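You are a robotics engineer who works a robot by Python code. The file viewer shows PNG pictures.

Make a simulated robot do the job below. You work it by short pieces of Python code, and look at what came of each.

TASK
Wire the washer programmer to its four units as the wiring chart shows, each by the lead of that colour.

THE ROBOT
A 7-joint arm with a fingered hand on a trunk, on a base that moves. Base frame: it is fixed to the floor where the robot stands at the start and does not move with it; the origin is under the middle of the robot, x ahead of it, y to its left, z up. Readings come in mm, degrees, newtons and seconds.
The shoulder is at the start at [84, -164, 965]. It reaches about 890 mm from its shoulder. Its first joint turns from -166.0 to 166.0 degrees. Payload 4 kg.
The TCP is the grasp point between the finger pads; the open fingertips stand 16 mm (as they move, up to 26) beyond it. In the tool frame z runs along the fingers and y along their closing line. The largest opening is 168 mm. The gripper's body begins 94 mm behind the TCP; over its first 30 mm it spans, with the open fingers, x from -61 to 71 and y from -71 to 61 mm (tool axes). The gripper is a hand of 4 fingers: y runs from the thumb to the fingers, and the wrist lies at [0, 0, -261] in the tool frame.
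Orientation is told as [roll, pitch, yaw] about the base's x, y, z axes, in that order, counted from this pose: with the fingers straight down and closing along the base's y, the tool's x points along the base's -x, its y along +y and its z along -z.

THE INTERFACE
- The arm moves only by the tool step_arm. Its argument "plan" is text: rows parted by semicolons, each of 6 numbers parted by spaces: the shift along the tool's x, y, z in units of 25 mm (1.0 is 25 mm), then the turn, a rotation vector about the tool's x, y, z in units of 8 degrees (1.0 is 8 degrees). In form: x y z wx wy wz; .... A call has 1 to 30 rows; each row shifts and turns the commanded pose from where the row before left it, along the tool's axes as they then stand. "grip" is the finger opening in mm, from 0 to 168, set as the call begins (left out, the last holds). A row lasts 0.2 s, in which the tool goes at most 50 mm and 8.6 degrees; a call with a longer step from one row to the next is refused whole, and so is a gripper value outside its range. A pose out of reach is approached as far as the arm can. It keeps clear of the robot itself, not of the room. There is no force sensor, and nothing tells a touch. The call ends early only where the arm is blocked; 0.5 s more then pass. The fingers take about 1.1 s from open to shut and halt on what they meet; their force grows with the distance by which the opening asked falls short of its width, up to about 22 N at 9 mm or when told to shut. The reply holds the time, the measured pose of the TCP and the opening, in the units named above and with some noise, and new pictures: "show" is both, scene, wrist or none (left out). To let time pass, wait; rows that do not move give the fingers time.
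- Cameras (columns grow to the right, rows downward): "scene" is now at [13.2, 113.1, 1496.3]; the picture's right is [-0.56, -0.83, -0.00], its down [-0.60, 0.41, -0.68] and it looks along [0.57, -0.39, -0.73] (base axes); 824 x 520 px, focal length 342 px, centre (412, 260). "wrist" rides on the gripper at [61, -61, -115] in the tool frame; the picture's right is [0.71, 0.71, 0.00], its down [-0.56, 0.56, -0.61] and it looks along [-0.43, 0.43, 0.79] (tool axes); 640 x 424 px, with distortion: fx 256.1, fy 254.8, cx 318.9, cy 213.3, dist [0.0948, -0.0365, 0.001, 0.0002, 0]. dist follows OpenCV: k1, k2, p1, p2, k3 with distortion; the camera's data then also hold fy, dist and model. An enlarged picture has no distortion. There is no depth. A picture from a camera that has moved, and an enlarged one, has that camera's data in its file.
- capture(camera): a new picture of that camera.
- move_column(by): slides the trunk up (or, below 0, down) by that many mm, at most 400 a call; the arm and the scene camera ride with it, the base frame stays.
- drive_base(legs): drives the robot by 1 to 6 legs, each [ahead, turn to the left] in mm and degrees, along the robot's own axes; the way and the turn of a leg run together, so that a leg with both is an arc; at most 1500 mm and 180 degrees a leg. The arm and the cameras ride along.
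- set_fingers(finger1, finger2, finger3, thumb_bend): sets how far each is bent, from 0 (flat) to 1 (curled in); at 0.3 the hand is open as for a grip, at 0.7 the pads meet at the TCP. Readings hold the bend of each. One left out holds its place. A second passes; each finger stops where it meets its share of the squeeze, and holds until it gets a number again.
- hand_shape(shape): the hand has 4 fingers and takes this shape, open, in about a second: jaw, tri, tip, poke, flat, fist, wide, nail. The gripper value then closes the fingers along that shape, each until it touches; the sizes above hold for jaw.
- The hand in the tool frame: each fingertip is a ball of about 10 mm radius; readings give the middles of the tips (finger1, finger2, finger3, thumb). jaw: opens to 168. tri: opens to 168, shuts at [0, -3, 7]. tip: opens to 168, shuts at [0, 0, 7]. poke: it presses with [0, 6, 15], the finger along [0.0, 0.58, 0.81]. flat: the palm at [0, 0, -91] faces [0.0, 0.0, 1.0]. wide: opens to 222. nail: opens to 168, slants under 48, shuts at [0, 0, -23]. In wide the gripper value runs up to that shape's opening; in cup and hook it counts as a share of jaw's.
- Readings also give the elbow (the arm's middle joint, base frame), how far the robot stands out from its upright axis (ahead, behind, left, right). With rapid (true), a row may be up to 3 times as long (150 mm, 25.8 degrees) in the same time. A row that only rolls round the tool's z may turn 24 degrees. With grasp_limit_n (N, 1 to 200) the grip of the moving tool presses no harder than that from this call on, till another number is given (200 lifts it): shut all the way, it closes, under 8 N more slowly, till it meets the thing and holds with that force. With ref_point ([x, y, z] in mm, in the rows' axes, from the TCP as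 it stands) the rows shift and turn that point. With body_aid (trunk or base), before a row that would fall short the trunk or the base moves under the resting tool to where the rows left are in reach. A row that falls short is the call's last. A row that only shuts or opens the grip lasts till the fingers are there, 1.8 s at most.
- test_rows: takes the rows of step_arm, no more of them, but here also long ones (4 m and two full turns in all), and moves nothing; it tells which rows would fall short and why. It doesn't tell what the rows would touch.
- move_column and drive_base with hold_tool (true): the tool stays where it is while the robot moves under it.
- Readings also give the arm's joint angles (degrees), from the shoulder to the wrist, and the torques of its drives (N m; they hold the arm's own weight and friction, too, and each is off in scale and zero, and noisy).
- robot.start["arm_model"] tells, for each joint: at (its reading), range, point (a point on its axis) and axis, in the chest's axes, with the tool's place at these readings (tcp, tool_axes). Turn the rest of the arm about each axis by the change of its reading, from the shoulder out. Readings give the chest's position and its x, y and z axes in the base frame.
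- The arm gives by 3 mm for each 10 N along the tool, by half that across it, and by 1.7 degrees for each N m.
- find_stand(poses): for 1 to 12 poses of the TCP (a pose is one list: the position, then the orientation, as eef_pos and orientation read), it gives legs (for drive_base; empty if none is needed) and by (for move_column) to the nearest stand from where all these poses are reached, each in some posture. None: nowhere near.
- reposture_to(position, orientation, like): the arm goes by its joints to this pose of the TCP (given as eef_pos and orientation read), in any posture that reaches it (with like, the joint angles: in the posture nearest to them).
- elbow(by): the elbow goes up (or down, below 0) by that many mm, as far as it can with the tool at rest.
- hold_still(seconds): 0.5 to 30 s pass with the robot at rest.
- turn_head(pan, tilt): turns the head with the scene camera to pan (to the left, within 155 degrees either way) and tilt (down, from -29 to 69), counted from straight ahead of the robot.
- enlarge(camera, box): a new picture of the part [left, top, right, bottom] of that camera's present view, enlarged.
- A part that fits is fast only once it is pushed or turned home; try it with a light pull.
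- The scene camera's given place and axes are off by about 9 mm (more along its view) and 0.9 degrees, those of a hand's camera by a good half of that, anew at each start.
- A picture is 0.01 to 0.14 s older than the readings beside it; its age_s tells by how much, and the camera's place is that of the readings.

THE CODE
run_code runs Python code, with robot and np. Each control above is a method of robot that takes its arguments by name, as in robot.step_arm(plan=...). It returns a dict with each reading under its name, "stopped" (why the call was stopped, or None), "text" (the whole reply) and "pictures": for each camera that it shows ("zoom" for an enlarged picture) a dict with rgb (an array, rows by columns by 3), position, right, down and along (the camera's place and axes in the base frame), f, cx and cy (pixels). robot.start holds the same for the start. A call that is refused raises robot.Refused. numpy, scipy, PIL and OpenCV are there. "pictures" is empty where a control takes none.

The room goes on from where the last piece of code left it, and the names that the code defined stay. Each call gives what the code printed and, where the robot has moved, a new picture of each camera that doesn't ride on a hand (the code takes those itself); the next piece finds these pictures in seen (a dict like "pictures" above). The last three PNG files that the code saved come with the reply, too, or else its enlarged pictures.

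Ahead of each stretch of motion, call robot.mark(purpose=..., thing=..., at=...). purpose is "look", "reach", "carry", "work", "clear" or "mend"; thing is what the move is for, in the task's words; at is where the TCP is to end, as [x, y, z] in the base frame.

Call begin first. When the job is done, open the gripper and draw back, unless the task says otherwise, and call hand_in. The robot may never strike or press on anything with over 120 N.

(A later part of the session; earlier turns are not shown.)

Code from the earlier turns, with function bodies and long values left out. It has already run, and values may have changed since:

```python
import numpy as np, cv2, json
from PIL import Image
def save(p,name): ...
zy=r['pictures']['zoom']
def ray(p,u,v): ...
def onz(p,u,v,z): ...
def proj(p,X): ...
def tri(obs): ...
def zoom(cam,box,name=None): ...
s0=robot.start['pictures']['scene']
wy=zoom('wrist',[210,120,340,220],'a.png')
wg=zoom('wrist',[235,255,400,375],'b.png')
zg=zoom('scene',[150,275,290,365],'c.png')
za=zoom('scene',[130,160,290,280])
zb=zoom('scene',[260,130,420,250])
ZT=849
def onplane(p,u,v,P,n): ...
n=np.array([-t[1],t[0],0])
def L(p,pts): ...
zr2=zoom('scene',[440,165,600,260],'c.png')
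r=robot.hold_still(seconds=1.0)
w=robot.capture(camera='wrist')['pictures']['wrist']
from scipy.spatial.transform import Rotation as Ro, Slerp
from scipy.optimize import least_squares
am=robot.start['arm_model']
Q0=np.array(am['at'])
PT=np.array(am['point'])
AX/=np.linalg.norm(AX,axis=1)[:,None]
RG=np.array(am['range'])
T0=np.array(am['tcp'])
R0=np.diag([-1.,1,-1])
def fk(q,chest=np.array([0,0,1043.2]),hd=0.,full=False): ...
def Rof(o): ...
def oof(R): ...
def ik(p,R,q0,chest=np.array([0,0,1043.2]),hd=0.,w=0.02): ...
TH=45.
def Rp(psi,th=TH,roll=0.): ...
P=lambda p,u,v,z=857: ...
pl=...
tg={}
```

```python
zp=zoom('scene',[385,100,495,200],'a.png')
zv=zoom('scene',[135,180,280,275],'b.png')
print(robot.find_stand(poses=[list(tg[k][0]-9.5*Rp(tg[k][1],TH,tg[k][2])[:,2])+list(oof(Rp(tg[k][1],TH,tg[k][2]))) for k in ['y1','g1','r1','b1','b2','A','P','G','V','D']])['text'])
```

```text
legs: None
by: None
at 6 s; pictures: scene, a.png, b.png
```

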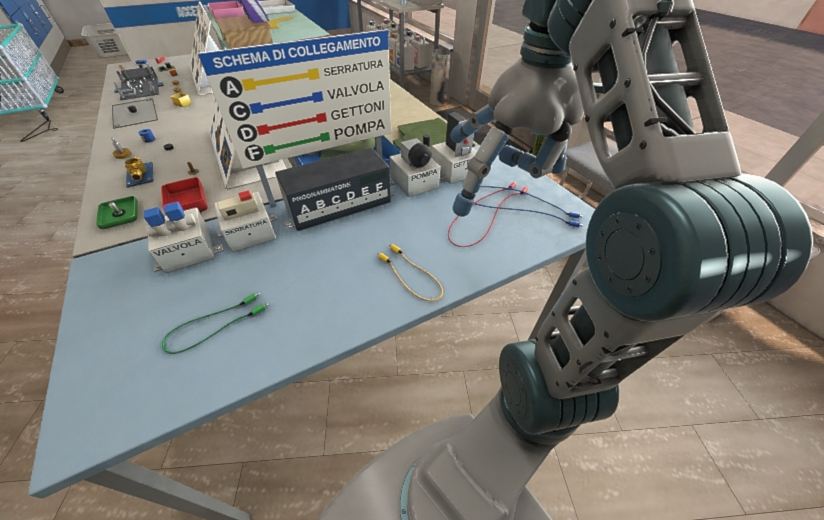

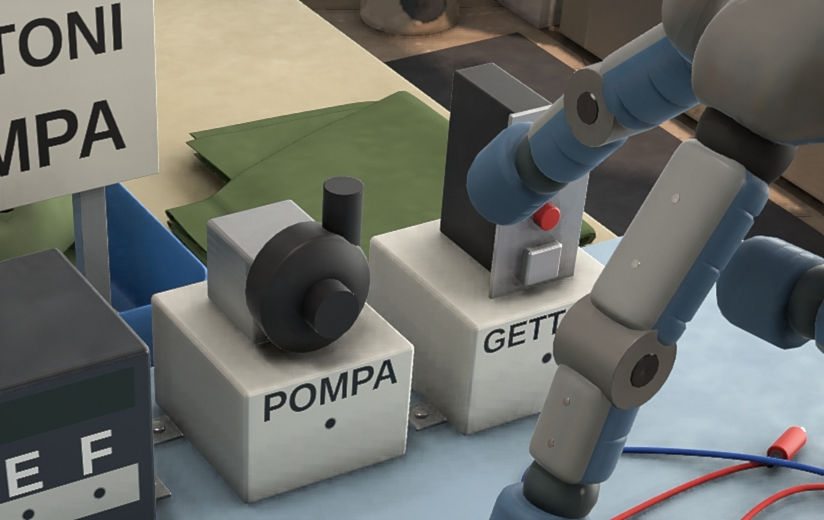

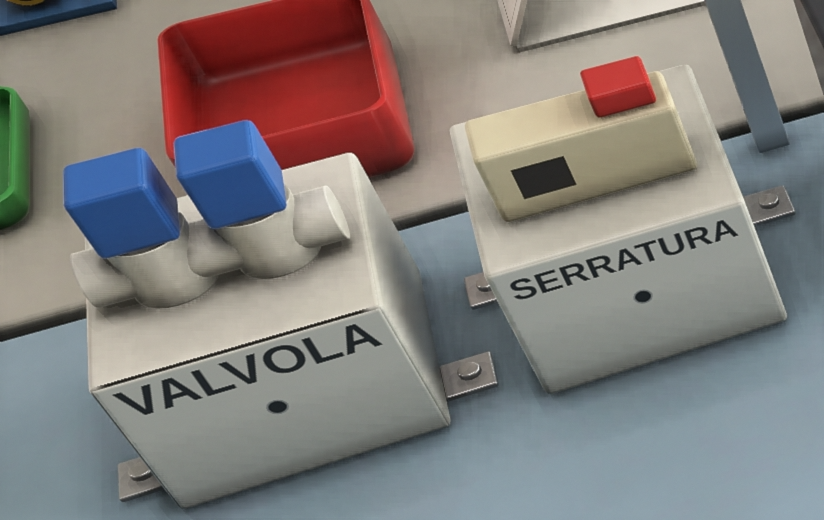

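```python
n=np.array([np.cos(np.radians(-6.93)),np.sin(np.radians(-6.93)),0]); lft=np.array([-n[1],n[0],0]); up=np.array([0,0,1.])
def loc(X,S): d=X-S; return np.array([d@n,d@lft,d[2]])
SG=np.array([723.8,-582.4,887.5]);SP=np.array([742.6,-429.5,887.7])
SV=onplane(zv,277,407,onz(zv,450,424,ZT),n); SS=onplane(zv,643,296,onz(zv,787,320,ZT),n); print(SV,SS)
a=onz(zp,493,298,930);print('G plate BL',loc(a,SG),'BR',loc(onz(zp,574,276,930),SG),'top',loc(onplane(zp,510,117,a,n),SG),'body back',loc(onz(zp,441,231,930),SG),'box back',loc(onz(zp,371,238,930),SG))
for d in (20,30,40): print(d,'pump centre',loc(onplane(zp,313,295,SP+d*n,n),SP),'top',loc(onplane(zp,310,232,SP+d*n,n),SP),'bottom',loc(onplane(zp,305,352,SP+d*n,n),SP),'outlet',loc(onplane(zp,343,186,SP+(d+10)*n,n),SP),'motor',loc(onplane(zp,235,243,SP+(d+20)*n,n),SP))
a=onz(zv,283,277,930);print('V base front',loc(a,SV))
for d in (35,): print([loc(onplane(zv,u,v,SV+d*n,n),SV) for u,v in [(67,205),(143,189),(180,172),(255,158),(200,228)]])
a=onz(zv,506,219,930);print('S base',loc(a,SS),loc(onz(zv,694,168,930),SS),'top',loc(onplane(zv,478,163,a,n),SS), 'red',loc(onplane(zv,591,92,a+8*n,n),SS))
# chart
a=onz(za,686,204,ZT);print('post',a,loc(a,np.array([785.3,-60.9,887.6])))
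for uv in [(239,168),(389,133),(199,53),(388,30)]: print(onplane(s0,*uv,a-5*n,n))
```

```text
[821. 250. 888.] [801.2  91.2 889.1]
G plate BL [15.8 33.5 42.5] BR [ 14.9 -25.   42.5] top [ 15.8  34.5 155.3] body back [100.6  19.1  42.5] box back [113.4  63.3  42.5]
20 pump centre [20.   2.1 74.6] top [ 20.    4.9 114.2] bottom [20.   6.7 38.7] outlet [ 30.  -21.1 130.7] motor [ 40.   41.8 107.1]
30 pump centre [30.  -3.4 68. ] top [ 30.   -0.6 108.1] bottom [30.   1.2 31.7] outlet [ 40.  -26.9 124.9] motor [ 50.   36.9 101.1]
40 pump centre [40.  -8.9 61.4] top [ 40.   -6.1 102. ] bottom [40.  -4.3 24.6] outlet [ 50.  -32.6 119. ] motor [60.  31.9 95. ]
V base front [ 34.4 -22.7  42. ]
[array([ 35. ,  31.9, 104.3]), array([ 35. ,   4.4, 102.6]), array([ 35. , -11.2, 105.9]), array([ 35. , -39. , 103.4]), array([35. , -5.5, 77.2])]
S base [31.5 42.7 40.9] [ 30.1 -42.2  40.9] top [31.5 42.4 73.7] red [ 39.5 -13.2  89. ]
post [935.3  -5.  849. ] [142.1  73.6 -38.6]
[936.   42.2 999.9]
[ 883.  -393.8  997.2]
[ 934.2   27.4 1270.1]
[ 881.6 -405.4 1265.4]
at 6 s; pictures: none, as the robot has not moved
```

```python
def rotm(ax,ang):
    K=np.array([[0,-ax[2],ax[1]],[ax[2],0,-ax[0]],[-ax[1],ax[0],0]]); return np.eye(3)+np.sin(ang)[:,None,None]*K+(1-np.cos(ang))[:,None,None]*(K@K)
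def fkv(Q):
    N=len(Q);R=np.tile(np.eye(3),(N,1,1));t=np.zeros((N,3));ps=[];axs=[]
    for i in range(7):
        ps.append(R@PT[i]+t);axs.append(R@AX[i])
        Ri=rotm(AX[i],np.radians(Q[:,i]-Q0[i])); t=np.einsum('nij,nj->ni',R,PT[i]-Ri@PT[i])+t; R=R@Ri
    return R@T0+t,R@R0,np.stack(ps,1),np.stack(axs,1)
def ikv(Pt,Rt,Q,marg=5,it=60):
    lo=RG[:,0]+marg;hi=RG[:,1]-marg; lo=lo.copy(); lo[3]=max(lo[3],30); Q=np.clip(Q,lo,hi)
    for k in range(it):
        p,R,ps,ax=fkv(Q); e=np.c_[Pt-p,300*Ro.from_matrix(Rt@R.transpose(0,2,1)).as_rotvec()]
        J=np.concatenate([np.cross(ax,p[:,None]-ps),300*ax],2).transpose(0,2,1)
        g=np.einsum('nij,ni->nj',J,e); act=((Q<=lo)&(g<0))|((Q>=hi)&(g>0)); J=J*(~act)[:,None,:]
        dq=np.einsum('nij,ni->nj',J,np.linalg.solve(J@J.transpose(0,2,1)+400*np.eye(6),e[...,None])[...,0])
        dq=np.degrees(dq); dq/=np.maximum(1,np.abs(dq).max(1)/20)[:,None]; Q=np.clip(Q+dq,lo,hi)
    return Q,np.linalg.norm(e,axis=1)
for k,p,ro in [('P',SP,-35),('G',SG,-35),('V',SV,35)]: tg[k]=(np.array(p)-13*n,-7,ro)
print(Rp(-7,45,-35)[:,2]*100)
names=['y1','g1','r1','r2','b1','b2','A','C','F','P','G','S','V']
rng=np.random.default_rng(0)
def feas(x,y,z,hd,names,ns=10,marg=5):
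    H=Ro.from_euler('z',hd,degrees=True).as_matrix();Ps=[];Rs=[]
    for k in names:
        p,psi,ro=tg[k];R=Rp(psi,TH,ro); Ps+= [H.T@(p-9.5*R[:,2]-[x,y,z])]*ns; Rs+=[H.T@R]*ns
    Q=rng.uniform([-100,-90,0,30,-60,-30,-150],[130,90,80,120,60,110,170],(len(Ps),7))
    Q,e=ikv(np.array(Ps),np.array(Rs),Q,marg); e=e.reshape(-1,ns); j=e.argmin(1)
    return e.min(1),Q.reshape(-1,ns,7)[np.arange(len(names)),j]
print(names)
for z in (1043,1100):
  for x,y in [(0,0),(70,0),(70,-100),(70,-200),(70,-300),(130,0),(130,-100),(130,-200),(130,-300),(50,-400)]:
    e,Q=feas(x,y,z,-7,names); print(z,x,y,np.round(e).astype(int))
```

```text
[ 65.2 -48.9 -57.9]
['y1', 'g1', 'r1', 'r2', 'b1', 'b2', 'A', 'C', 'F', 'P', 'G', 'S', 'V']
1043 0 0 [ 0 15  0  0 74 47  0  0  0  0  0  0  0]
1043 70 0 [ 0  0  0  0 42 14  0  0  0  0  0  0  0]
1043 70 -100 [ 0 30  0  0  0  0  0  0  0  0  0  0  0]
1043 70 -200 [ 0 79  0  0  0  0  0  0  0  0  0  0  0]
1043 70 -300 [  0 132   0   0   0   0   0   0   0   0   0   0   0]
1043 130 0 [ 0  0  0  0 17  0  0  0  0  0  0  0  0]
1043 130 -100 [0 9 0 0 0 0 0 0 0 0 0 0 0]
1043 130 -200 [19 59  0  0  0  0  0  0  0  0  0  0  0]
1043 130 -300 [  7 109   0   0   0   0   0   0   0   0   0   0   0]
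1043 50 -400 [  0 193   0   0   0   0   0   0   0   0   0  16  42]
1100 0 0 [ 0  5  0  0 71 43  0  0  0  0  0  0  0]
1100 70 0 [ 0  0  0  0 41 11  0  0  0  0  0  0  0]
1100 70 -100 [ 0 18  0  0  0  0  0  0  0  0  0  0  0]
1100 70 -200 [ 0 68  0  0  0  0  0  0  0  0  0  0  0]
1100 70 -300 [  0 121   0   0   0   0   0   0   0   0   0   0   0]
1100 130 0 [ 0  0  0  0 15  0  0  0  0  0  0  0  0]
1100 130 -100 [0 0 0 0 0 0 0 0 0 0 0 0 0]
1100 130 -200 [31 48  0  0  0  0  0  0  0  0  0  0  0]
1100 130 -300 [  7 103   0   0   0   0   0   0   0   0   0   0   0]
1100 50 -400 [  0 186   0   0   0   0   0   0   0   0   0  13  45]
at 6 s; pictures: none, as the robot has not moved
```

```python
LOG=[]
def upd(r):
    global cur
    cur=r; LOG.append({k:v for k,v in r.items() if k not in('pictures','text')}); return r
def st(r=None):
    r=r or cur
    print('t',r['clock'],'stop',r['stopped'],'pos',np.array(r['eef_pos']),'ori',np.array(r['orientation']),'bend',r['bend'],'\n tips',r['fingertips'],'\n q',r['joint angles'],'chest',r['chest position'])
g2c=(pl['g2'][0]+pl['g2'][1])/2
robot.mark(purpose='reach',thing='green lead, near plug',at=[float(v) for v in g2c])
upd(robot.set_fingers(finger1=0.0)); st()
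upd(robot.move_column(by=50)); st()
tg['g2']=(g2c,-82.5,0)
for h in (0,70):
    R=Rp(-82.5); p=g2c+[0,0,h]-9.5*R[:,2]
    Q=rng.uniform([-100,-90,0,30,-60,-30,-150],[130,90,80,120,60,110,170],(30,7))
    Q,e=ikv(np.tile(p-np.array(cur['chest position']),(30,1)),np.tile(R,(30,1,1)),Q,3)
    Q=Q[e<0.5]; print(h,Q[np.argsort(Q[:,0])][::3])
```

```text
t 7.8 stop None pos [ 291.4 -254.1 1199.8] ori [-0.1  0.  -0.1] bend [0.77, 0.3, 0.01, 0.3] 
 tips [[0.2, -0.5, -8.5], [0.5, 93.1, 7.5], [-125.6, -0.3, -15.1], [-0.4, -92.7, 7.1]] 
 q [81.7, -58.5, -11.9, 77.1, 0.0, 114.7, -113.1] chest [-0.2, -0.0, 1043.2]
t 9.0 stop None pos [ 291.8 -254.6 1250.4] ori [-0.1  0.  -0.1] bend [0.54, 0.3, 0.01, 0.3] 
 tips [[43.0, -0.4, 9.2], [0.5, 93.1, 7.5], [-125.6, -0.3, -15.1], [-0.4, -92.7, 7.1]] 
 q [82.0, -58.8, -11.7, 77.1, 0.0, 114.7, -113.1] chest [0.0, -0.9, 1094.1]
0 [[-72.   40.8  72.8  49.2  78.3  48.6 137.2]
 [-60.2  26.   62.8  69.6  69.   47.4 152.9]
 [-57.1  21.9  61.4  72.5  68.   47.5 155.3]
 [-49.6  11.8  59.   77.6  66.3  48.2 160. ]
 [-27.8 -18.4  58.1  79.9  67.5  53.3 166. ]]
70 [[-59.5  24.5  57.1  65.   81.   50.6 137.9]
 [-59.5  24.5  57.1  65.   81.   50.6 137.9]
 [-58.   22.5  56.3  66.7  80.3  50.7 139.4]
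 [-57.4  21.8  56.   67.3  80.1  50.7 139.9]
 [-55.5  19.2  55.   69.2  79.4  50.9 141.4]
 [-45.3   5.2  52.   75.4  78.   52.4 147.1]
 [-30.4 -15.5  52.1  75.8  81.   55.9 149.1]
 [-30.4 -15.5  52.1  75.8  81.   55.9 149.1]]
at 9 s; pictures: scene
```

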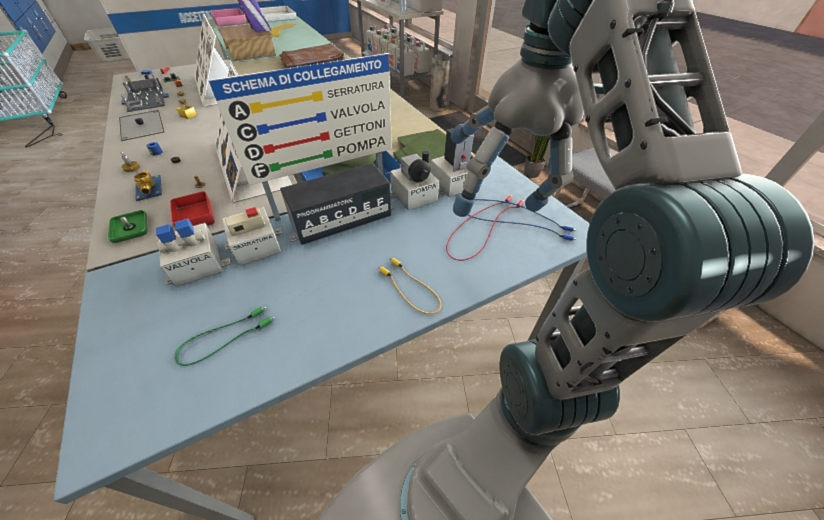

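```python
upd(robot.set_fingers(finger3=1.0)); st()
R=Rp(-82.5); p=g2c+[0,0,70]-9.5*R[:,2]
upd(robot.reposture_to(position=[float(v) for v in p],orientation=[float(v) for v in oof(R)],like=[-45.3,5.2,52,75.4,78,52.4,147.1])); st(); print(p,oof(R))
w=robot.capture(camera='wrist')['pictures']['wrist']; save(w,'b.png')
```

```text
t 10.3 stop None pos [ 291.7 -254.6 1250.7] ori [-0.1  0.  -0.1] bend [0.29, 0.3, 0.33, 0.3] 
 tips [[95.8, 0.5, 3.3], [0.5, 93.1, 7.5], [-87.3, 0.3, 8.7], [-0.4, -92.7, 7.1]] 
 q [81.9, -58.8, -11.7, 77.0, 0.0, 114.7, -113.1] chest [-0.1, -0.9, 1094.1]
t 15.2 stop None pos [578.1 156.6 931.1] ori [-0.2 45.2 97.3] bend [0.05, 0.3, 0.99, 0.3] 
 tips [[123.7, -0.3, -12.7], [0.5, 93.1, 7.5], [23.6, 0.4, -51.4], [-0.4, -92.7, 7.1]] 
 q [-42.8, 1.8, 51.7, 76.4, 77.8, 52.8, 148.5] chest [-0.4, 0.2, 1095.9]
[577.7 155.6 933.7] [ 0.  45.  97.5]
at 15 s; pictures: scene, b.png
```

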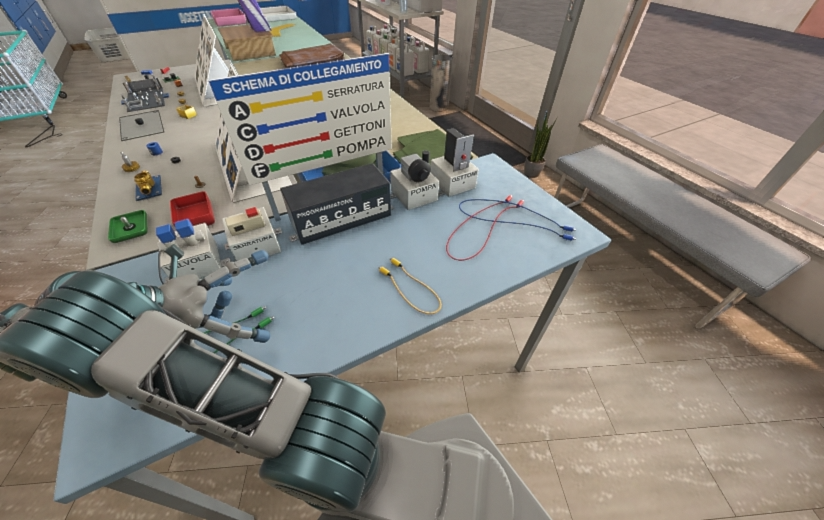

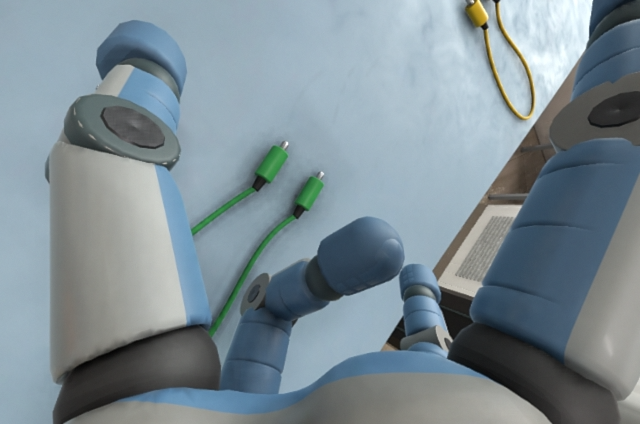

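```python
w1=w; pose1=(np.array(cur['eef_pos']),Rof(cur['orientation']))
g_1=zoom('wrist',[235,135,342,225],'a.png')
y_1=zoom('wrist',[440,0,560,130],'c.png')
s1rb=zoom('scene',[435,185,585,270],'b.png')
s1a=zoom('scene',[150,200,290,290]); s1b=zoom('scene',[270,160,407,247]); s1c=zoom('scene',[370,120,507,215]); s1y=zoom('scene',[350,245,470,320]); s1g=zoom('scene',[200,280,320,355])
print({k:v for k,v in g_1.items() if k!='rgb'},g_1['rgb'].shape)
print({k:v for k,v in w1.items() if k!='rgb'})
Rt=pose1[1]; print(Rt.T@(w1['position']-pose1[0]), [np.round(Rt.T@w1[k],4).tolist() for k in('right','down','along')])
```

```text
{'position': array([ 633.9,  200.6, 1058. ]), 'right': array([-0.6, -0.6,  0.5]), 'down': array([-0.7,  0.8,  0. ]), 'along': array([-0.4, -0.3, -0.9]), 'f': 1204.4, 'cx': 460.9, 'cy': 367.1, 'age_s': 0.109} (422, 640, 3)
{'position': array([ 633.9,  200.6, 1058. ]), 'right': array([-0.6, -0.6,  0.5]), 'down': array([-0.7,  0.8,  0. ]), 'along': array([-0.4, -0.3, -0.9]), 'f': 256.1, 'cx': 318.9, 'cy': 213.3, 'fy': 254.8, 'dist': array([ 0.1, -0. ,  0. ,  0. ,  0. ]), 'model': 'radial', 'age_s': 0.109}
[  64.3  -61.3 -115.1] [[0.7068, 0.7075, 0.0004], [-0.5574, 0.5571, -0.6155], [-0.4357, 0.4349, 0.7882]]
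at 15 s; pictures: a.png, c.png, b.png
```

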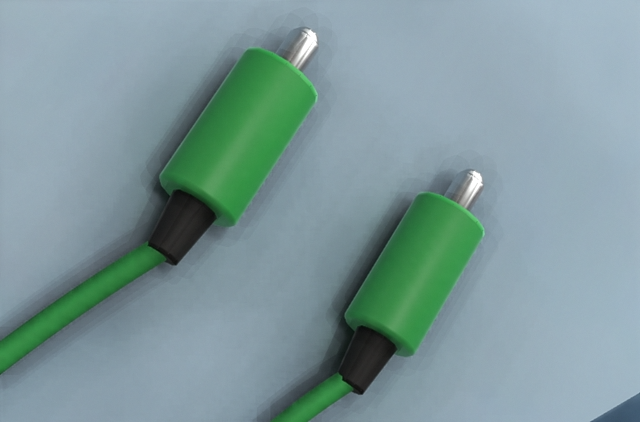

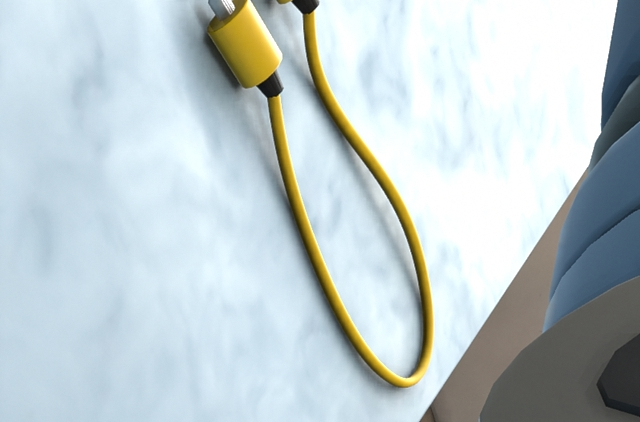

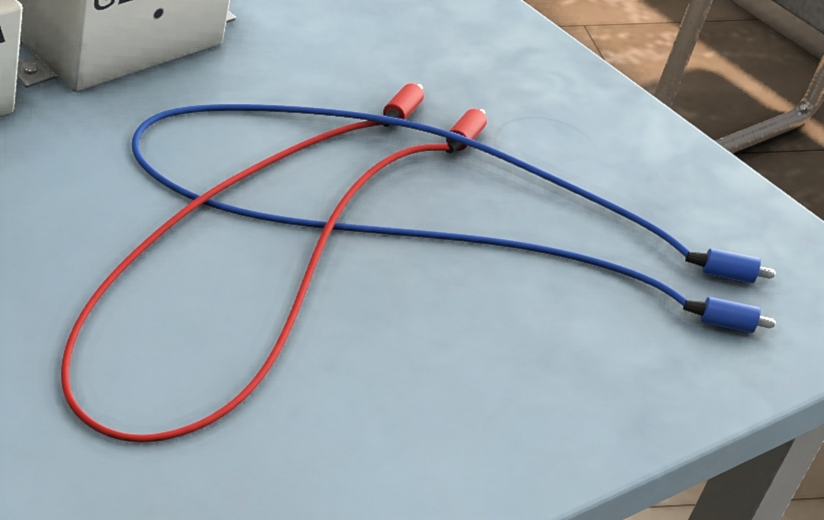

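```python
np.set_printoptions(precision=2,suppress=True)
from scipy.spatial import ConvexHull
from scipy import ndimage as ndi
CAM_T=np.array([61,-61,-115.]); CAM_R=np.array([[0.7071,0.7071,0],[-0.5574,0.5574,-0.6153],[-0.4351,0.4351,0.7883]]).T
CAM_R=Ro.from_matrix(CAM_R).as_matrix()
def camR(p): return Ro.from_matrix(np.c_[p['right'],p['down'],p['along']]).as_matrix()
def toolof(p):
    R=camR(p)@CAM_R.T; return np.array(p['position'])-R@CAM_T,R
def score(rgb,col):
    a=ndi.gaussian_filter(rgb.astype(float),(0.8,0.8,0))+3; r,g,b=a[...,0],a[...,1],a[...,2]; s=r+g+b+20
    return {'g':(g-np.maximum(r,b))/s*3,'y':(np.minimum(r,g)-b)/s*3*0.6,'r':(r-np.maximum(g,b))/s*3*0.7,'b':((b-g)/s*3-0.12)*0.8}[col]
def projv(p,X):
    c=(np.atleast_2d(X)-p['position'])@camR(p); return np.c_[p['cx']+p['f']*c[:,0]/c[:,2],p['cy']+p['f']*c[:,1]/c[:,2]]
def axis(psi,el): 
    psi,el=np.radians([psi,el]); return np.array([np.cos(psi)*np.cos(el),np.sin(psi)*np.cos(el),np.sin(el)])
def cylpts(c,a,r,L,ch=0.8,N=72):
    u=np.cross(a,[0.01,0.02,1]);u/=np.linalg.norm(u);v=np.cross(a,u);t=np.linspace(0,2*np.pi,N,endpoint=False);C=np.outer(np.cos(t),u)+np.outer(np.sin(t),v)
    return np.vstack([c+s*a*l+C*rr for s in(-1,1) for l,rr in((L/2,r-ch),(L/2-ch*.3,r-ch*.3),(L/2-ch,r))])
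def sdist(p,X,pts):
    E=ConvexHull(projv(p,X)).equations; return (pts@E[:,:2].T+E[:,2]).max(1)
def contour(p,col,seed,th=0.2,op=0):
    S=score(p['rgb'],col); S2=cv2.resize(S,None,fx=3,fy=3,interpolation=cv2.INTER_LINEAR); m=ndi.binary_fill_holes(S2>th)
    lab,_=ndi.label(m); l=lab[int(seed[1]*3),int(seed[0]*3)]; assert l>0,'seed off'
    cs,_=cv2.findContours((lab==l).astype(np.uint8),cv2.RETR_EXTERNAL,cv2.CHAIN_APPROX_NONE)
    return (max(cs,key=len)[::4,0]+0.5)/3
def overlay(p,polys=(),pts=(),name='a.png',marks=()):
    im=cv2.resize(np.ascontiguousarray(p['rgb']).astype(np.uint8),None,fx=1.5,fy=1.5,interpolation=cv2.INTER_CUBIC)
    for q in pts:
        for u,v in q: cv2.circle(im,(int(u*1.5),int(v*1.5)),1,(255,0,255),-1)
    for X in polys:
        U=projv(p,X); H=U[ConvexHull(U).vertices]; cv2.polylines(im,[(H*1.5*16).astype(np.int32)],True,(255,255,255),1,cv2.LINE_AA,4)
    for X in marks:
        u,v=projv(p,X)[0]*1.5; cv2.drawMarker(im,(int(u),int(v)),(255,0,0),cv2.MARKER_CROSS,14,1)
    Image.fromarray(im).save(name)
res=[]
for seed,k in [((238,135),'g1'),((415,272),'g2')]:
    pts=contour(g_1,'g',seed); c0=onz(g_1,*seed,857)
    pts=pts[sdist(g_1,cylpts(c0,axis(-82.5,0),8,28),pts)<15]
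    f=lambda x: sdist(g_1,cylpts(np.r_[x[:2],857],axis(x[2],0),x[3],x[4]),pts)
    s=least_squares(f,[*c0[:2],-82.5,8,28],loss='cauchy',f_scale=0.7); print(k,s.x,np.median(np.abs(s.fun))); res.append((s.x,pts))
overlay(g_1,[cylpts(np.r_[x[:2],857],axis(x[2],0),x[3],x[4]) for x,_ in res],[p for _,p in res])
for i in range(3):
    t,R=toolof(robot.capture(camera='wrist')['pictures']['wrist']); print(t,oof(R))
for k,a,b,c in [('g1tip',(zg,640,107),(wg,378,82),(g_1,310,29)),('g2tip',(zg,687,167),(wg,411,54),(g_1,475,171)),('g1boot',(zg,527,170),(wg,425,104),(g_1,163,253)),('g2boot',(zg,573,233),(wg,458,79),(g_1,352,382))]:
    print(k,tri([a,c]),tri([b,c]))
```

```text
g1 [601.85 129.25 -81.55   7.36  28.  ] 0.1899523548272697
g2 [561.08 122.99 -81.36   7.34  27.85] 0.17596840481166964
[578.74 154.53 933.49] [-0.23 45.17 97.26]
[578.74 154.53 933.49] [-0.23 45.17 97.26]
[578.74 154.53 933.49] [-0.23 45.17 97.26]
g1tip (array([606.19, 124.44, 879.58]), [8.0, 8.0]) (array([605.99, 113.82, 871.34]), [2.3, 2.3])
g2tip (array([569.58, 118.08, 876.66]), [8.4, 8.4]) (array([567.69, 107.77, 870.35]), [2.4, 2.4])
g1boot (array([599.69, 167.71, 878.48]), [9.3, 9.3]) (array([598.7 , 158.41, 871.08]), [2.6, 2.6])
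g2boot (array([562.55, 161.38, 876.19]), [9.6, 9.6]) (array([560.73, 152.23, 871.53]), [2.6, 2.6])
at 15 s; pictures: a.png
```

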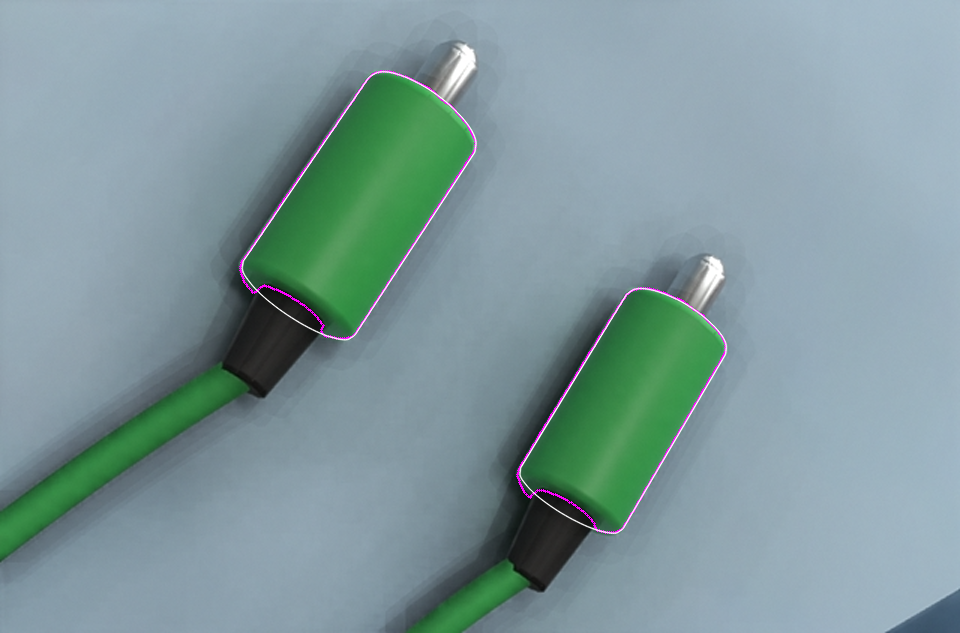

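```python
PR,PL=7.0,26.6
def fitplug(p,col,seed,psi,z=870,el=None,free=False,show=False,th=0.2,r=None,L=None):
    r=r or PR; L=L or PL
    pts=contour(p,col,seed,th); c0=onz(p,*seed,z); sc=p['f']/np.linalg.norm(c0-p['position'])
    x=np.r_[c0,psi,0 if el is None else el]
    for tol,fs in((3*sc,1.0*sc),(1.0*sc,0.7)):
        q=pts[np.abs(sdist(p,cylpts(x[:3],axis(x[3],x[4]),r,L),pts))<tol]
        def f(x): return np.r_[sdist(p,cylpts(x[:3],axis(x[3],x[4]),r,L),q),0 if free else (x[4]-(el or 0))*20]
        s=least_squares(f,x,loss='cauchy',f_scale=fs); x=s.x
    if show: overlay(p,[cylpts(x[:3],axis(x[3],x[4]),r,L)],[q],name=show)
    return x,float(np.median(np.abs(s.fun))),len(q)
def blob(p,u,v,rad=12):
    g=p['rgb'].astype(float).mean(2)
    for it in range(2):
        u0,v0=max(int(u)-rad,0),max(int(v)-rad,0); sub=g[v0:v0+2*rad+1,u0:u0+2*rad+1]
        lo=ndi.gaussian_filter(sub,1).min(); hi=np.percentile(sub,70); m=sub<(lo+hi)/2
        lab,nn=ndi.label(m); cs=np.array(ndi.center_of_mass(m,lab,range(1,nn+1))); sz=ndi.sum(m,lab,range(1,nn+1))
        j=np.argmin(np.hypot(cs[:,1]+u0-u,cs[:,0]+v0-v)+100*(sz<8)); mm=ndi.binary_dilation(lab==j+1,iterations=2)
        wt=np.clip((hi-sub)/(hi-lo),0,1); wt=np.clip((wt-.2)/.6,0,1)*mm; cy,cx=ndi.center_of_mass(wt); u,v=cx+u0+.5,cy+v0+.5
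    return u,v
OBS=[]  # (name, group, cam, pic, u, v, dist or None)
def addplug(name,grp,cam,p,col,seed,psi,**k):
    x,m,N=fitplug(p,col,seed,psi,**k); u,v=projv(p,x[:3])[0]; d=np.linalg.norm(x[:3]-p['position'])
    OBS.append((name,grp,cam,p,u,v,d)); print(name,grp,x,round(m,2),N); return x
def addsock(name,grp,cam,p,u,v,rad=12):
    a,b=blob(p,u,v,rad); OBS.append((name,grp,cam,p,a,b,None)); return a,b
addplug('g1','s0','scene',zg,'g',(586,138),-82);addplug('g2','s0','scene',zg,'g',(633,200),-82)
addplug('y1','s0','scene',zy,'y',(282,200),15);addplug('y2','s0','scene',zy,'y',(354,146),15)
addplug('g1','w0','wrist',wg,'g',(400,91),-82);addplug('g2','w0','wrist',wg,'g',(433,65),-82)
addplug('y1','w0','wrist',wy,'y',(259,355),15);addplug('y2','w0','wrist',wy,'y',(180,320),15)
addplug('g1','w1','wrist',g_1,'g',(238,135),-82);addplug('g2','w1','wrist',g_1,'g',(415,272),-82)
addplug('y1','w1','wrist',y_1,'y',(245,45),15)
save(s1g,'a.png');save(s1y,'b.png')
M=np.vstack([np.hstack([s1a['rgb'],s1b['rgb']]),np.hstack([s1c['rgb'],s1c['rgb']*0])]); Image.fromarray(M.astype(np.uint8)).save('c.png')
```

```text
g1 s0 [594.16 152.96 882.85 -81.92  -0.  ] 0.11 144
g2 s0 [555.64 146.94 882.8  -81.3   -0.  ] 0.17 145
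y1 s0 [ 540.78 -160.72  875.58   13.76   -0.  ] 0.23 113
y2 s0 [ 555.5  -204.47  870.42   14.83   -0.  ] 0.29 111
g1 w0 [604.86 140.71 866.01 -81.35  -0.  ] 0.2 68
g2 w0 [569.26 138.3  862.37 -81.12  -0.  ] 0.19 69
y1 w0 [ 550.43 -171.95  863.56   14.5    -0.  ] 0.22 91
y2 w0 [ 563.78 -212.17  859.64   13.51   -0.  ] 0.25 93
g1 w1 [603.45 132.8  867.02 -81.55  -0.  ] 0.16 298
g2 w1 [564.47 126.61 866.37 -81.37  -0.  ] 0.17 278
y1 w1 [ 539.44 -212.14  851.84   12.66   -0.  ] 0.36 127
at 15 s; pictures: a.png, b.png, c.png
```

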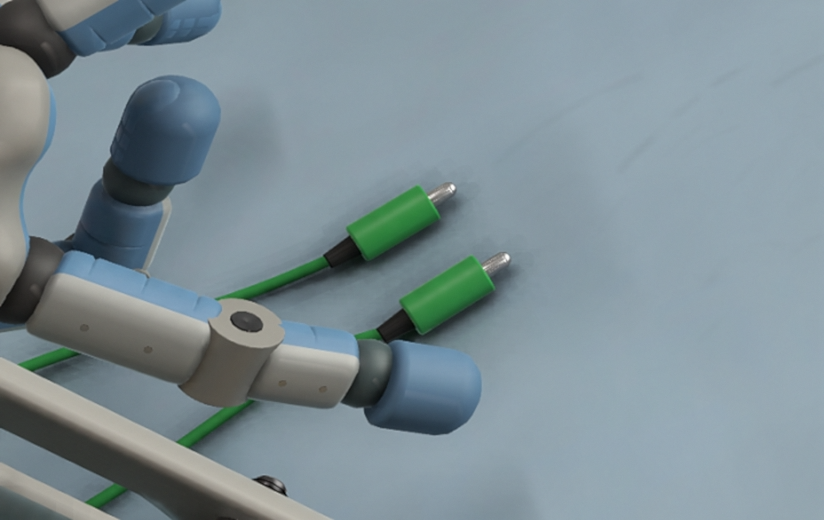

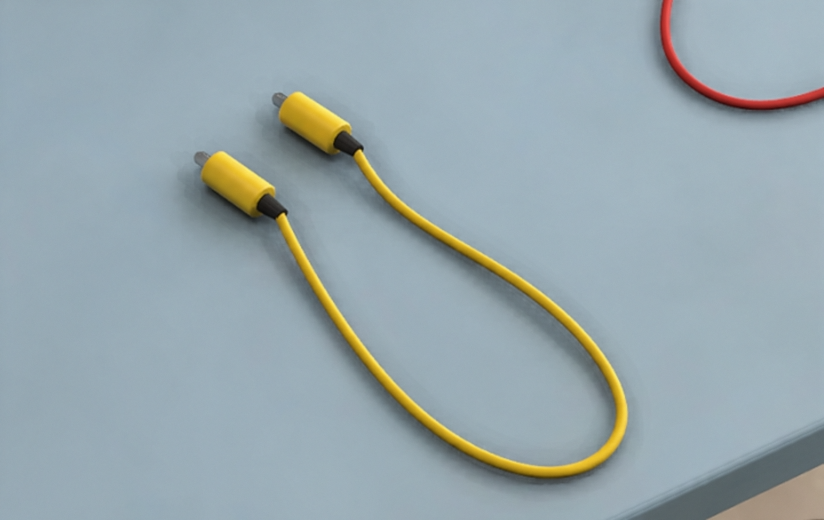

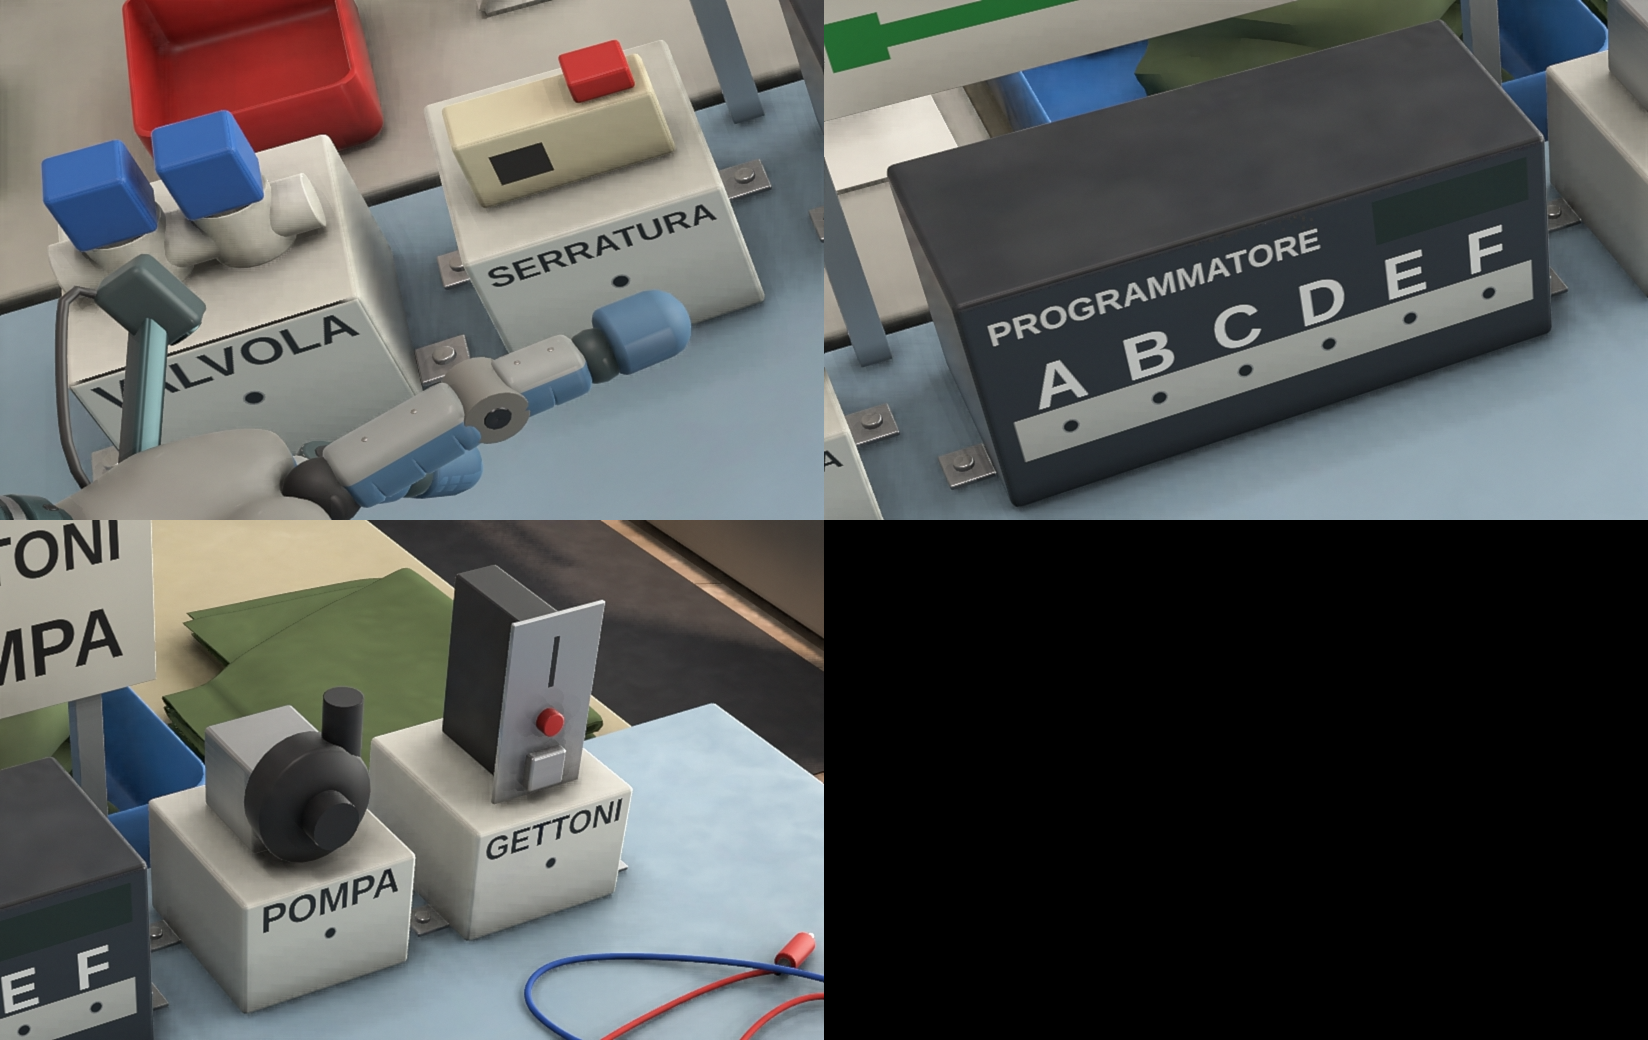

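```python
OBS[-1]=OBS[-1][:6]+(None,)
addplug('g1','s1','scene',s1g,'g',(394,223),-82);addplug('g2','s1','scene',s1g,'g',(448,295),-82)
addplug('y1','s1','scene',s1y,'y',(238,184),15);addplug('y2','s1','scene',s1y,'y',(315,123),15)
for k,(u,v) in zip('ABCDEF',[(269,376),(336,356),(401,336),(464,317),(525,299),(585,281)]): addsock(k,'s0','scene',zb,u,v,9)
for k,(u,v) in zip('ABCDEF',[(247,426),(335,398),(421,370),(504,343),(586,318),(665,293)]): addsock(k,'s1','scene',s1b,u,v,11)
addsock('V','s0','scene',zv,277,407,15);addsock('S','s0','scene',zv,643,296,15);addsock('P','s0','scene',zp,330,423);
addsock('V','s1','scene',s1a,254,398,15);addsock('S','s1','scene',s1a,620,281,15);addsock('P','s1','scene',s1c,330,413);addsock('G','s1','scene',s1c,550,342)
addsock('V','w0','wrist',wg,311,265,9);addsock('S','w0','wrist',wg,190,188,9)
SOCK=list('VSABCDEFPG')
def corr(p,c,g=None):
    R=camR(p); q=dict(p); pos=np.array(p['position'])+R@c[:3]; R2=R@Ro.from_rotvec(np.radians(c[3:6])).as_matrix()
    if g is not None: pos=pos+g[:3]; R2=Ro.from_rotvec(np.radians(g[3:6])).as_matrix()@R2
    q['position']=pos;q['right'],q['down'],q['along']=R2.T; return q
X0={'g1':[605,135,868],'g2':[565,130,868],'y1':[550,-170,868],'y2':[560,-210,868],'A':[775,-61,900],'B':[770,-104,900],'C':[765,-148,900],'D':[760,-192,900],'E':[755,-235,900],'F':[750,-279,900],'P':[735,-425,900],'G':[715,-575,900],'S':[785,90,900],'V':[805,245,900]}
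def BA(OBS,verbose=True):
    nm=sorted({o[0] for o in OBS}); gs=sorted({o[1] for o in OBS}); ni={k:16+3*i for i,k in enumerate(nm)}; b=16+3*len(nm); gi={k:b+6*i for i,k in enumerate(gs)}
    x=np.zeros(b+6*len(gs)); x[12]=1; x[13]=868; x[14]=900
    for k in nm: x[ni[k]:ni[k]+3]=X0[k]
    def f(x,det=False):
        r=[x[0:3]/[4,4,7],x[3:6]/0.55,x[6:9]/3,x[9:12]/0.33,[(x[12]-1)/0.1,x[15]]]; D=[]
        for k in gs: r.append(x[gi[k]:gi[k]+6]/[.4,.4,.4,.12,.12,.12])
        for k in nm:
            if k in SOCK: r.append([(x[ni[k]+2]-x[14])/0.3])
            elif k[0] in 'gyrb': r.append([(x[ni[k]+2]-x[13])/0.3])
        for name,g,cam,p,u,v,d in OBS:
            q=corr(p,x[0:6] if cam=='scene' else x[6:12],x[gi[g]:gi[g]+6]); X=x[ni[name]:ni[name]+3]; e=projv(q,X)[0]-[u,v]; dd=np.linalg.norm(X-q['position'])
            r.append(e/1.0); D.append((name,g,e.round(1),None if d is None else round(dd/d/x[12],3)))
            if d is not None and cam=='wrist': r.append([(dd/d/x[12]-1)/(0.004*max(1,d/150))])
        return D if det else np.concatenate(r)
    s=least_squares(f,x,loss='soft_l1',f_scale=2); x=s.x; sd=np.sqrt(np.diag(np.linalg.inv(s.jac.T@s.jac)))
    if verbose:
        print('scene',x[:6],'\nwrist',x[6:12],sd[6:12],'\nscale',x[12].round(4),'zplug',x[13].round(1),sd[13].round(1),'zsock',x[14].round(1),'cost',s.cost)
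        for k in nm: print(k,x[ni[k]:ni[k]+3],sd[ni[k]:ni[k]+3])
        print([d for d in f(x,True) if np.abs(d[2]).max()>1.5 or (d[3] and d[1][0]=='w')])
    return x[:6],x[6:12],{k:x[ni[k]:ni[k]+3] for k in nm},x[12:15]
CS,CW,XS,EX=BA(OBS)
```

```text
g1 s1 [594.93 154.17 881.75 -81.69  -0.  ] 0.13 162
g2 s1 [556.22 148.16 881.96 -81.35   0.  ] 0.15 164
y1 s1 [ 541.06 -159.26  875.14   13.81   -0.  ] 0.23 120
y2 s1 [ 554.43 -202.19  871.33   14.36   -0.  ] 0.28 119
scene [-0.72 -2.88 19.79  0.3   0.57 -0.35] 
wrist [-0.9   1.04 -2.31  0.02 -0.13  0.05] [2.58 2.25 2.93 0.16 0.2  0.26] 
scale 0.989 zplug 870.2 3.1 zsock 903.3 cost 5.8094828785549675
A [761.47 -70.09 903.27] [3.55 2.24 3.41]
B [ 757.12 -112.16  903.27] [3.59 2.32 3.41]
C [ 752.81 -154.23  903.27] [3.66 2.42 3.41]
D [ 748.47 -196.3   903.27] [3.74 2.55 3.41]
E [ 744.12 -238.35  903.27] [3.82 2.7  3.41]
F [ 739.81 -280.43  903.27] [3.93 2.88 3.41]
G [ 709.44 -575.88  903.27] [4.91 4.7  3.41]
P [ 724.88 -425.65  903.27] [4.35 3.66 3.41]
S [776.36  75.22 903.28] [3.43 2.21 3.39]
V [791.91 225.54 903.26] [3.61 2.53 3.4 ]
g1 [604.85 135.63 870.25] [2.43 1.85 3.08]
g2 [566.5  129.76 870.24] [2.22 1.77 3.05]
y1 [ 548.32 -175.65  870.18] [2.52 2.03 3.06]
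y2 [ 558.73 -216.63  870.25] [2.69 2.17 3.07]
[('g1', 'w0', array([-0.2, -0.2]), np.float64(1.006)), ('g2', 'w0', array([ 0.1, -0.3]), np.float64(0.998)), ('y1', 'w0', array([ 0.4, -0. ]), np.float64(1.002)), ('y2', 'w0', array([-0.2, -0.1]), np.float64(0.993)), ('g1', 'w1', array([-0. ,  0.1]), np.float64(1.002)), ('g2', 'w1', array([-0., -0.]), np.float64(0.998))]
at 15 s; pictures: none, as the robot has not moved
```

```python
CMD=[g2c+[0,0,70]-9.5*Rp(-82.5)[:,2],Rp(-82.5)]
PZ=9.5
def tcp_for(P,R): return np.array(P,float)-PZ*R[:,2]
def mkrows(way,v=35,w=7.5,ease=True,start=None):
    """way: list of (pos,R); smooth path through them, v mm and w deg per row at most"""
    p0,Ra=start or CMD; Ps=np.array([p0]+[a for a,_ in way]); Rs=Ro.from_matrix([Ra]+[b for _,b in way])
    c=np.maximum(np.linalg.norm(np.diff(Ps,axis=0),axis=1)/v,np.degrees((Rs[1:]*Rs[:-1].inv()).magnitude())/w); c=np.maximum(c,1e-4); s=np.r_[0,np.cumsum(c)]
    N=int(np.ceil(s[-1]-1e-6))+(1 if ease and s[-1]>1.5 else 0); N=max(N,1); wt=np.ones(N)
    if ease and s[-1]>1.5: wt[0]=wt[-1]=.5
    u=np.clip(np.cumsum(wt)/wt.sum()*s[-1],0,s[-1]); P=np.c_[[np.interp(u,s,Ps[:,i]) for i in range(3)]].T; RR=Slerp(s,Rs)(u).as_matrix()
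    rows=[];p,R=p0,Ra
    for a,B in zip(P,RR):
        rows.append(np.r_[R.T@(a-p)/25,np.degrees(Ro.from_matrix(R.T@B).as_rotvec())/8]); p,R=a,B
    return rows,list(zip(P,RR))
def txt(rows): return '; '.join(' '.join('%.4f'%x for x in r) for r in rows)
def test(way,**k):
    rows,_=mkrows(way,**k); print(len(rows),'rows:',robot.test_rows(plan=txt(rows[:30]))['text'])
def go(way,v=35,w=7.5,ease=True,pad=0,quiet=False,**k):
    rows,ps=mkrows(way,v,w,ease); rows+= [np.zeros(6)]*pad; ps+=[ps[-1]]*pad
    for i in range(0,len(rows),30):
        r=upd(robot.step_arm(plan=txt(rows[i:i+30]),**k)); CMD[:]=ps[min(i+29,len(ps)-1)]
        if r['stopped']: print('STOPPED',r['text']); break
    e=np.array(r['eef_pos'])-CMD[0]; eo=np.degrees(Ro.from_matrix(Rof(r['orientation'])@CMD[1].T).as_rotvec())
    if not quiet: print('t',r['clock'],'err',e,eo,'q',r['joint angles'],'\n bend',r['bend'],'tips',r['fingertips'][1],r['fingertips'][3],'chest z',r['chest position'][2])
    return r
def wz(X,half=70,name=None,tool=False):
    """enlarged wrist picture about world (or tool) point X"""
    w=robot.capture(camera='wrist')['pictures']['wrist']; t,R=toolof(w)
    u,v=proj(corr(w,CW),t+R@np.array(X,float) if tool else X); h=half*0.66
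    u=np.clip(u,half,640-half);v=np.clip(v,h,424-h)
    return zoom('wrist',[u-half,v-h,u+half,v+h],name)
ZP=870.2
psi=-81.4; R=Rp(psi); Pg=XS['g2']-3.5*axis(psi,0)+[0,0,3]
robot.mark(purpose='reach',thing='green lead, near plug',at=[float(v) for v in tcp_for(Pg,R)])
upd(robot.set_fingers(finger2=0.625,thumb_bend=0.625)); st()
r=go([(tcp_for(Pg+[0,0,22],R),R)],v=15,pad=2); print(r['text'])
g_2=wz([0,0,20],75,'a.png',tool=True); w=robot.capture(camera='wrist')['pictures']['wrist']; save(w,'b.png'); print(toolof(w)[0]-CMD[0])
```

```text
t 16.5 stop None pos [577.9 156.2 931.5] ori [ 0.  45.1 97.4] bend [0.05, 0.48, 1.0, 0.62] 
 tips [[123.7, -0.3, -12.7], [0.3, 53.9, 15.1], [23.3, 0.7, -52.2], [-0.4, -27.1, 6.8]] 
 q [-42.7, 1.8, 51.6, 76.4, 77.8, 52.8, 148.4] chest [-0.7, -0.1, 1095.9]
t 17.9 err [ 0.03 -1.06 -0.95] [-0.31  0.03 -0.17] q [-46.5, 8.0, 48.8, 88.9, 65.5, 47.5, 161.2] 
 bend [0.05, 0.62, 1.0, 0.62] tips [0.2, 25.5, 6.5] [-0.4, -27.1, 6.8] chest z 1095.9
clock: 17.9
eef_pos: [565.0, 138.8, 901.0]
orientation: [0.1, 45.3, 98.5]
finger_gap: 113.5
shape: fingers
bend: [0.05, 0.62, 1.0, 0.62]
fingertips: [[123.7, -0.3, -12.7], [0.2, 25.5, 6.5], [23.3, 0.7, -52.2], [-0.4, -27.1, 6.8]]
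joint angles: [-46.5, 8.0, 48.8, 88.9, 65.5, 47.5, 161.2]
joint torques: [0.07, 0.77, -14.45, -3.7, 1.39, -0.48, -0.01]
elbow: [345.9, 256.7, 1242.9]
joints allow a turn about the tool's z of: [40.0, -330.0]
trunk travel left (down, up): [-578.0, 12.0]
robot x, y, heading: [-2.9, 1.7, 0.3]
stands out: [641.0, 255.0, 426.0, 267.0]
chest position: [-0.6, -0.2, 1095.9]
chest axes: [[1.0, 0.0, 0.0], [0.0, 1.0, -0.0001], [0.0, 0.0001, 1.0]]
head pan, tilt: [-34.3, 46.8]
[ 0.21 -1.5  -0.18]
at 18 s; pictures: scene, a.png, b.png
```

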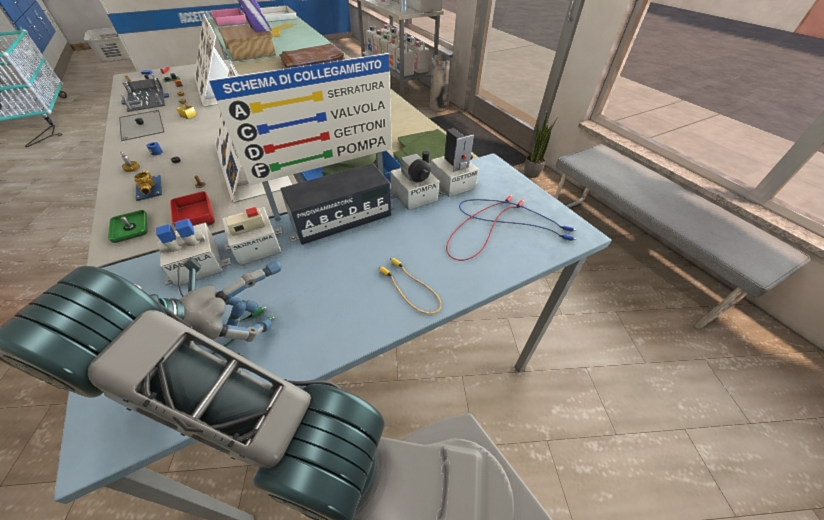

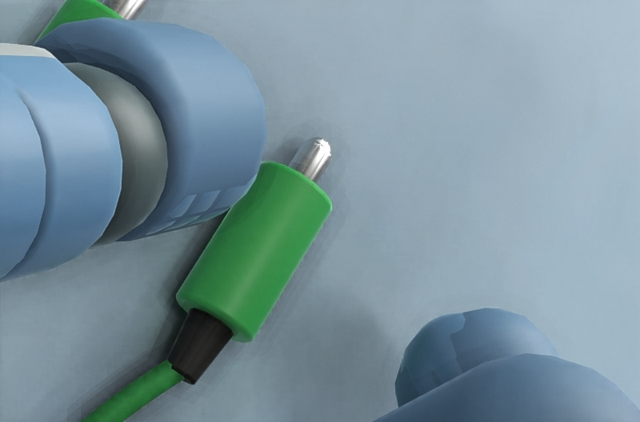

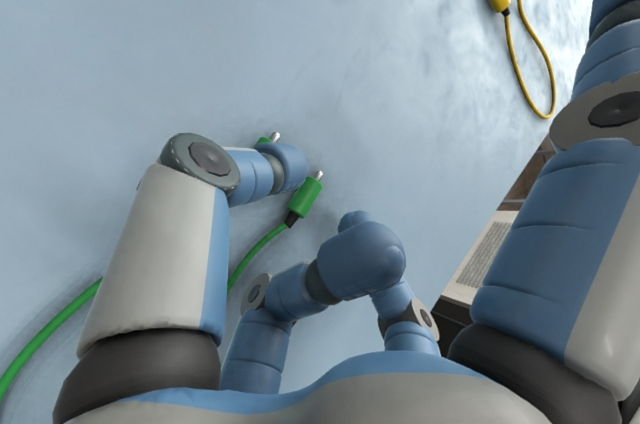

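```python
PZ=7.0
addplug('g2','w2','wrist',g_2,'g',(255,252),-81.4)
CS,CW,XS,EX=BA(OBS)
def ball(c,r):
    k=np.arange(300)+.5; ph=np.arccos(1-2*k/300); th=np.pi*(1+5**.5)*k; return np.array(c)+r*np.c_[np.cos(th)*np.sin(ph),np.sin(th)*np.sin(ph),np.cos(ph)]
g_2b=wz([5,0,-10],105,tool=True)
t,Rt=toolof(g_2b); q=corr(g_2b,CW)
overlay(q,[ball(t+Rt@np.array(f),10) for f in cur['fingertips'][1:]]+[cylpts(XS['g2'],axis(-81.4,0),PR,PL)],name='a.png')
print('plug in tool',Rt.T@(XS['g2']-t))
sz=zoom('scene',[200,270,300,355],'b.png')
```

```text
g2 w2 [563.58 127.08 867.22 -81.09  -0.  ] 0.26 314
scene [-0.64 -2.91 19.33  0.29  0.59 -0.32] 
wrist [-0.81  0.67 -2.48 -0.01 -0.1   0.06] [2.54 2.19 2.9  0.15 0.19 0.26] 
scale 0.9882 zplug 870.7 3.0 zsock 903.8 cost 6.820751977827581
A [760.66 -70.22 903.81] [3.38 2.2  3.36]
B [ 756.28 -112.27  903.81] [3.43 2.26 3.36]
C [ 751.95 -154.31  903.81] [3.49 2.35 3.36]
D [ 747.58 -196.35  903.81] [3.57 2.47 3.36]
E [ 743.21 -238.39  903.81] [3.65 2.61 3.36]
F [ 738.88 -280.43  903.81] [3.76 2.77 3.36]
G [ 708.34 -575.69  903.81] [4.74 4.51 3.36]
P [ 723.86 -425.56  903.81] [4.18 3.51 3.36]
S [775.63  75.01 903.82] [3.27 2.19 3.34]
V [791.26 225.26 903.81] [3.47 2.52 3.35]
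g1 [604.4  135.49 870.67] [2.33 1.85 3.02]
g2 [566.   129.64 870.68] [2.13 1.76 2.98]
y1 [ 547.65 -175.68  870.62] [2.41 1.93 2.99]
y2 [ 558.05 -216.65  870.69] [2.58 2.07 3.01]
[('g1', 'w0', array([-0.3, -0.2]), np.float64(1.007)), ('g2', 'w0', array([ 0.1, -0.3]), np.float64(0.998)), ('y1', 'w0', array([ 0.4, -0. ]), np.float64(1.002)), ('y2', 'w0', array([-0.1, -0.1]), np.float64(0.993)), ('g1', 'w1', array([0. , 0.2]), np.float64(1.002)), ('g2', 'w1', array([0.1, 0.2]), np.float64(0.999)), ('g2', 'w2', array([-0.2, -0.2]), np.float64(1.0))]
plug in tool [-15.94   0.45  28.1 ]
at 18 s; pictures: a.png, b.png
```

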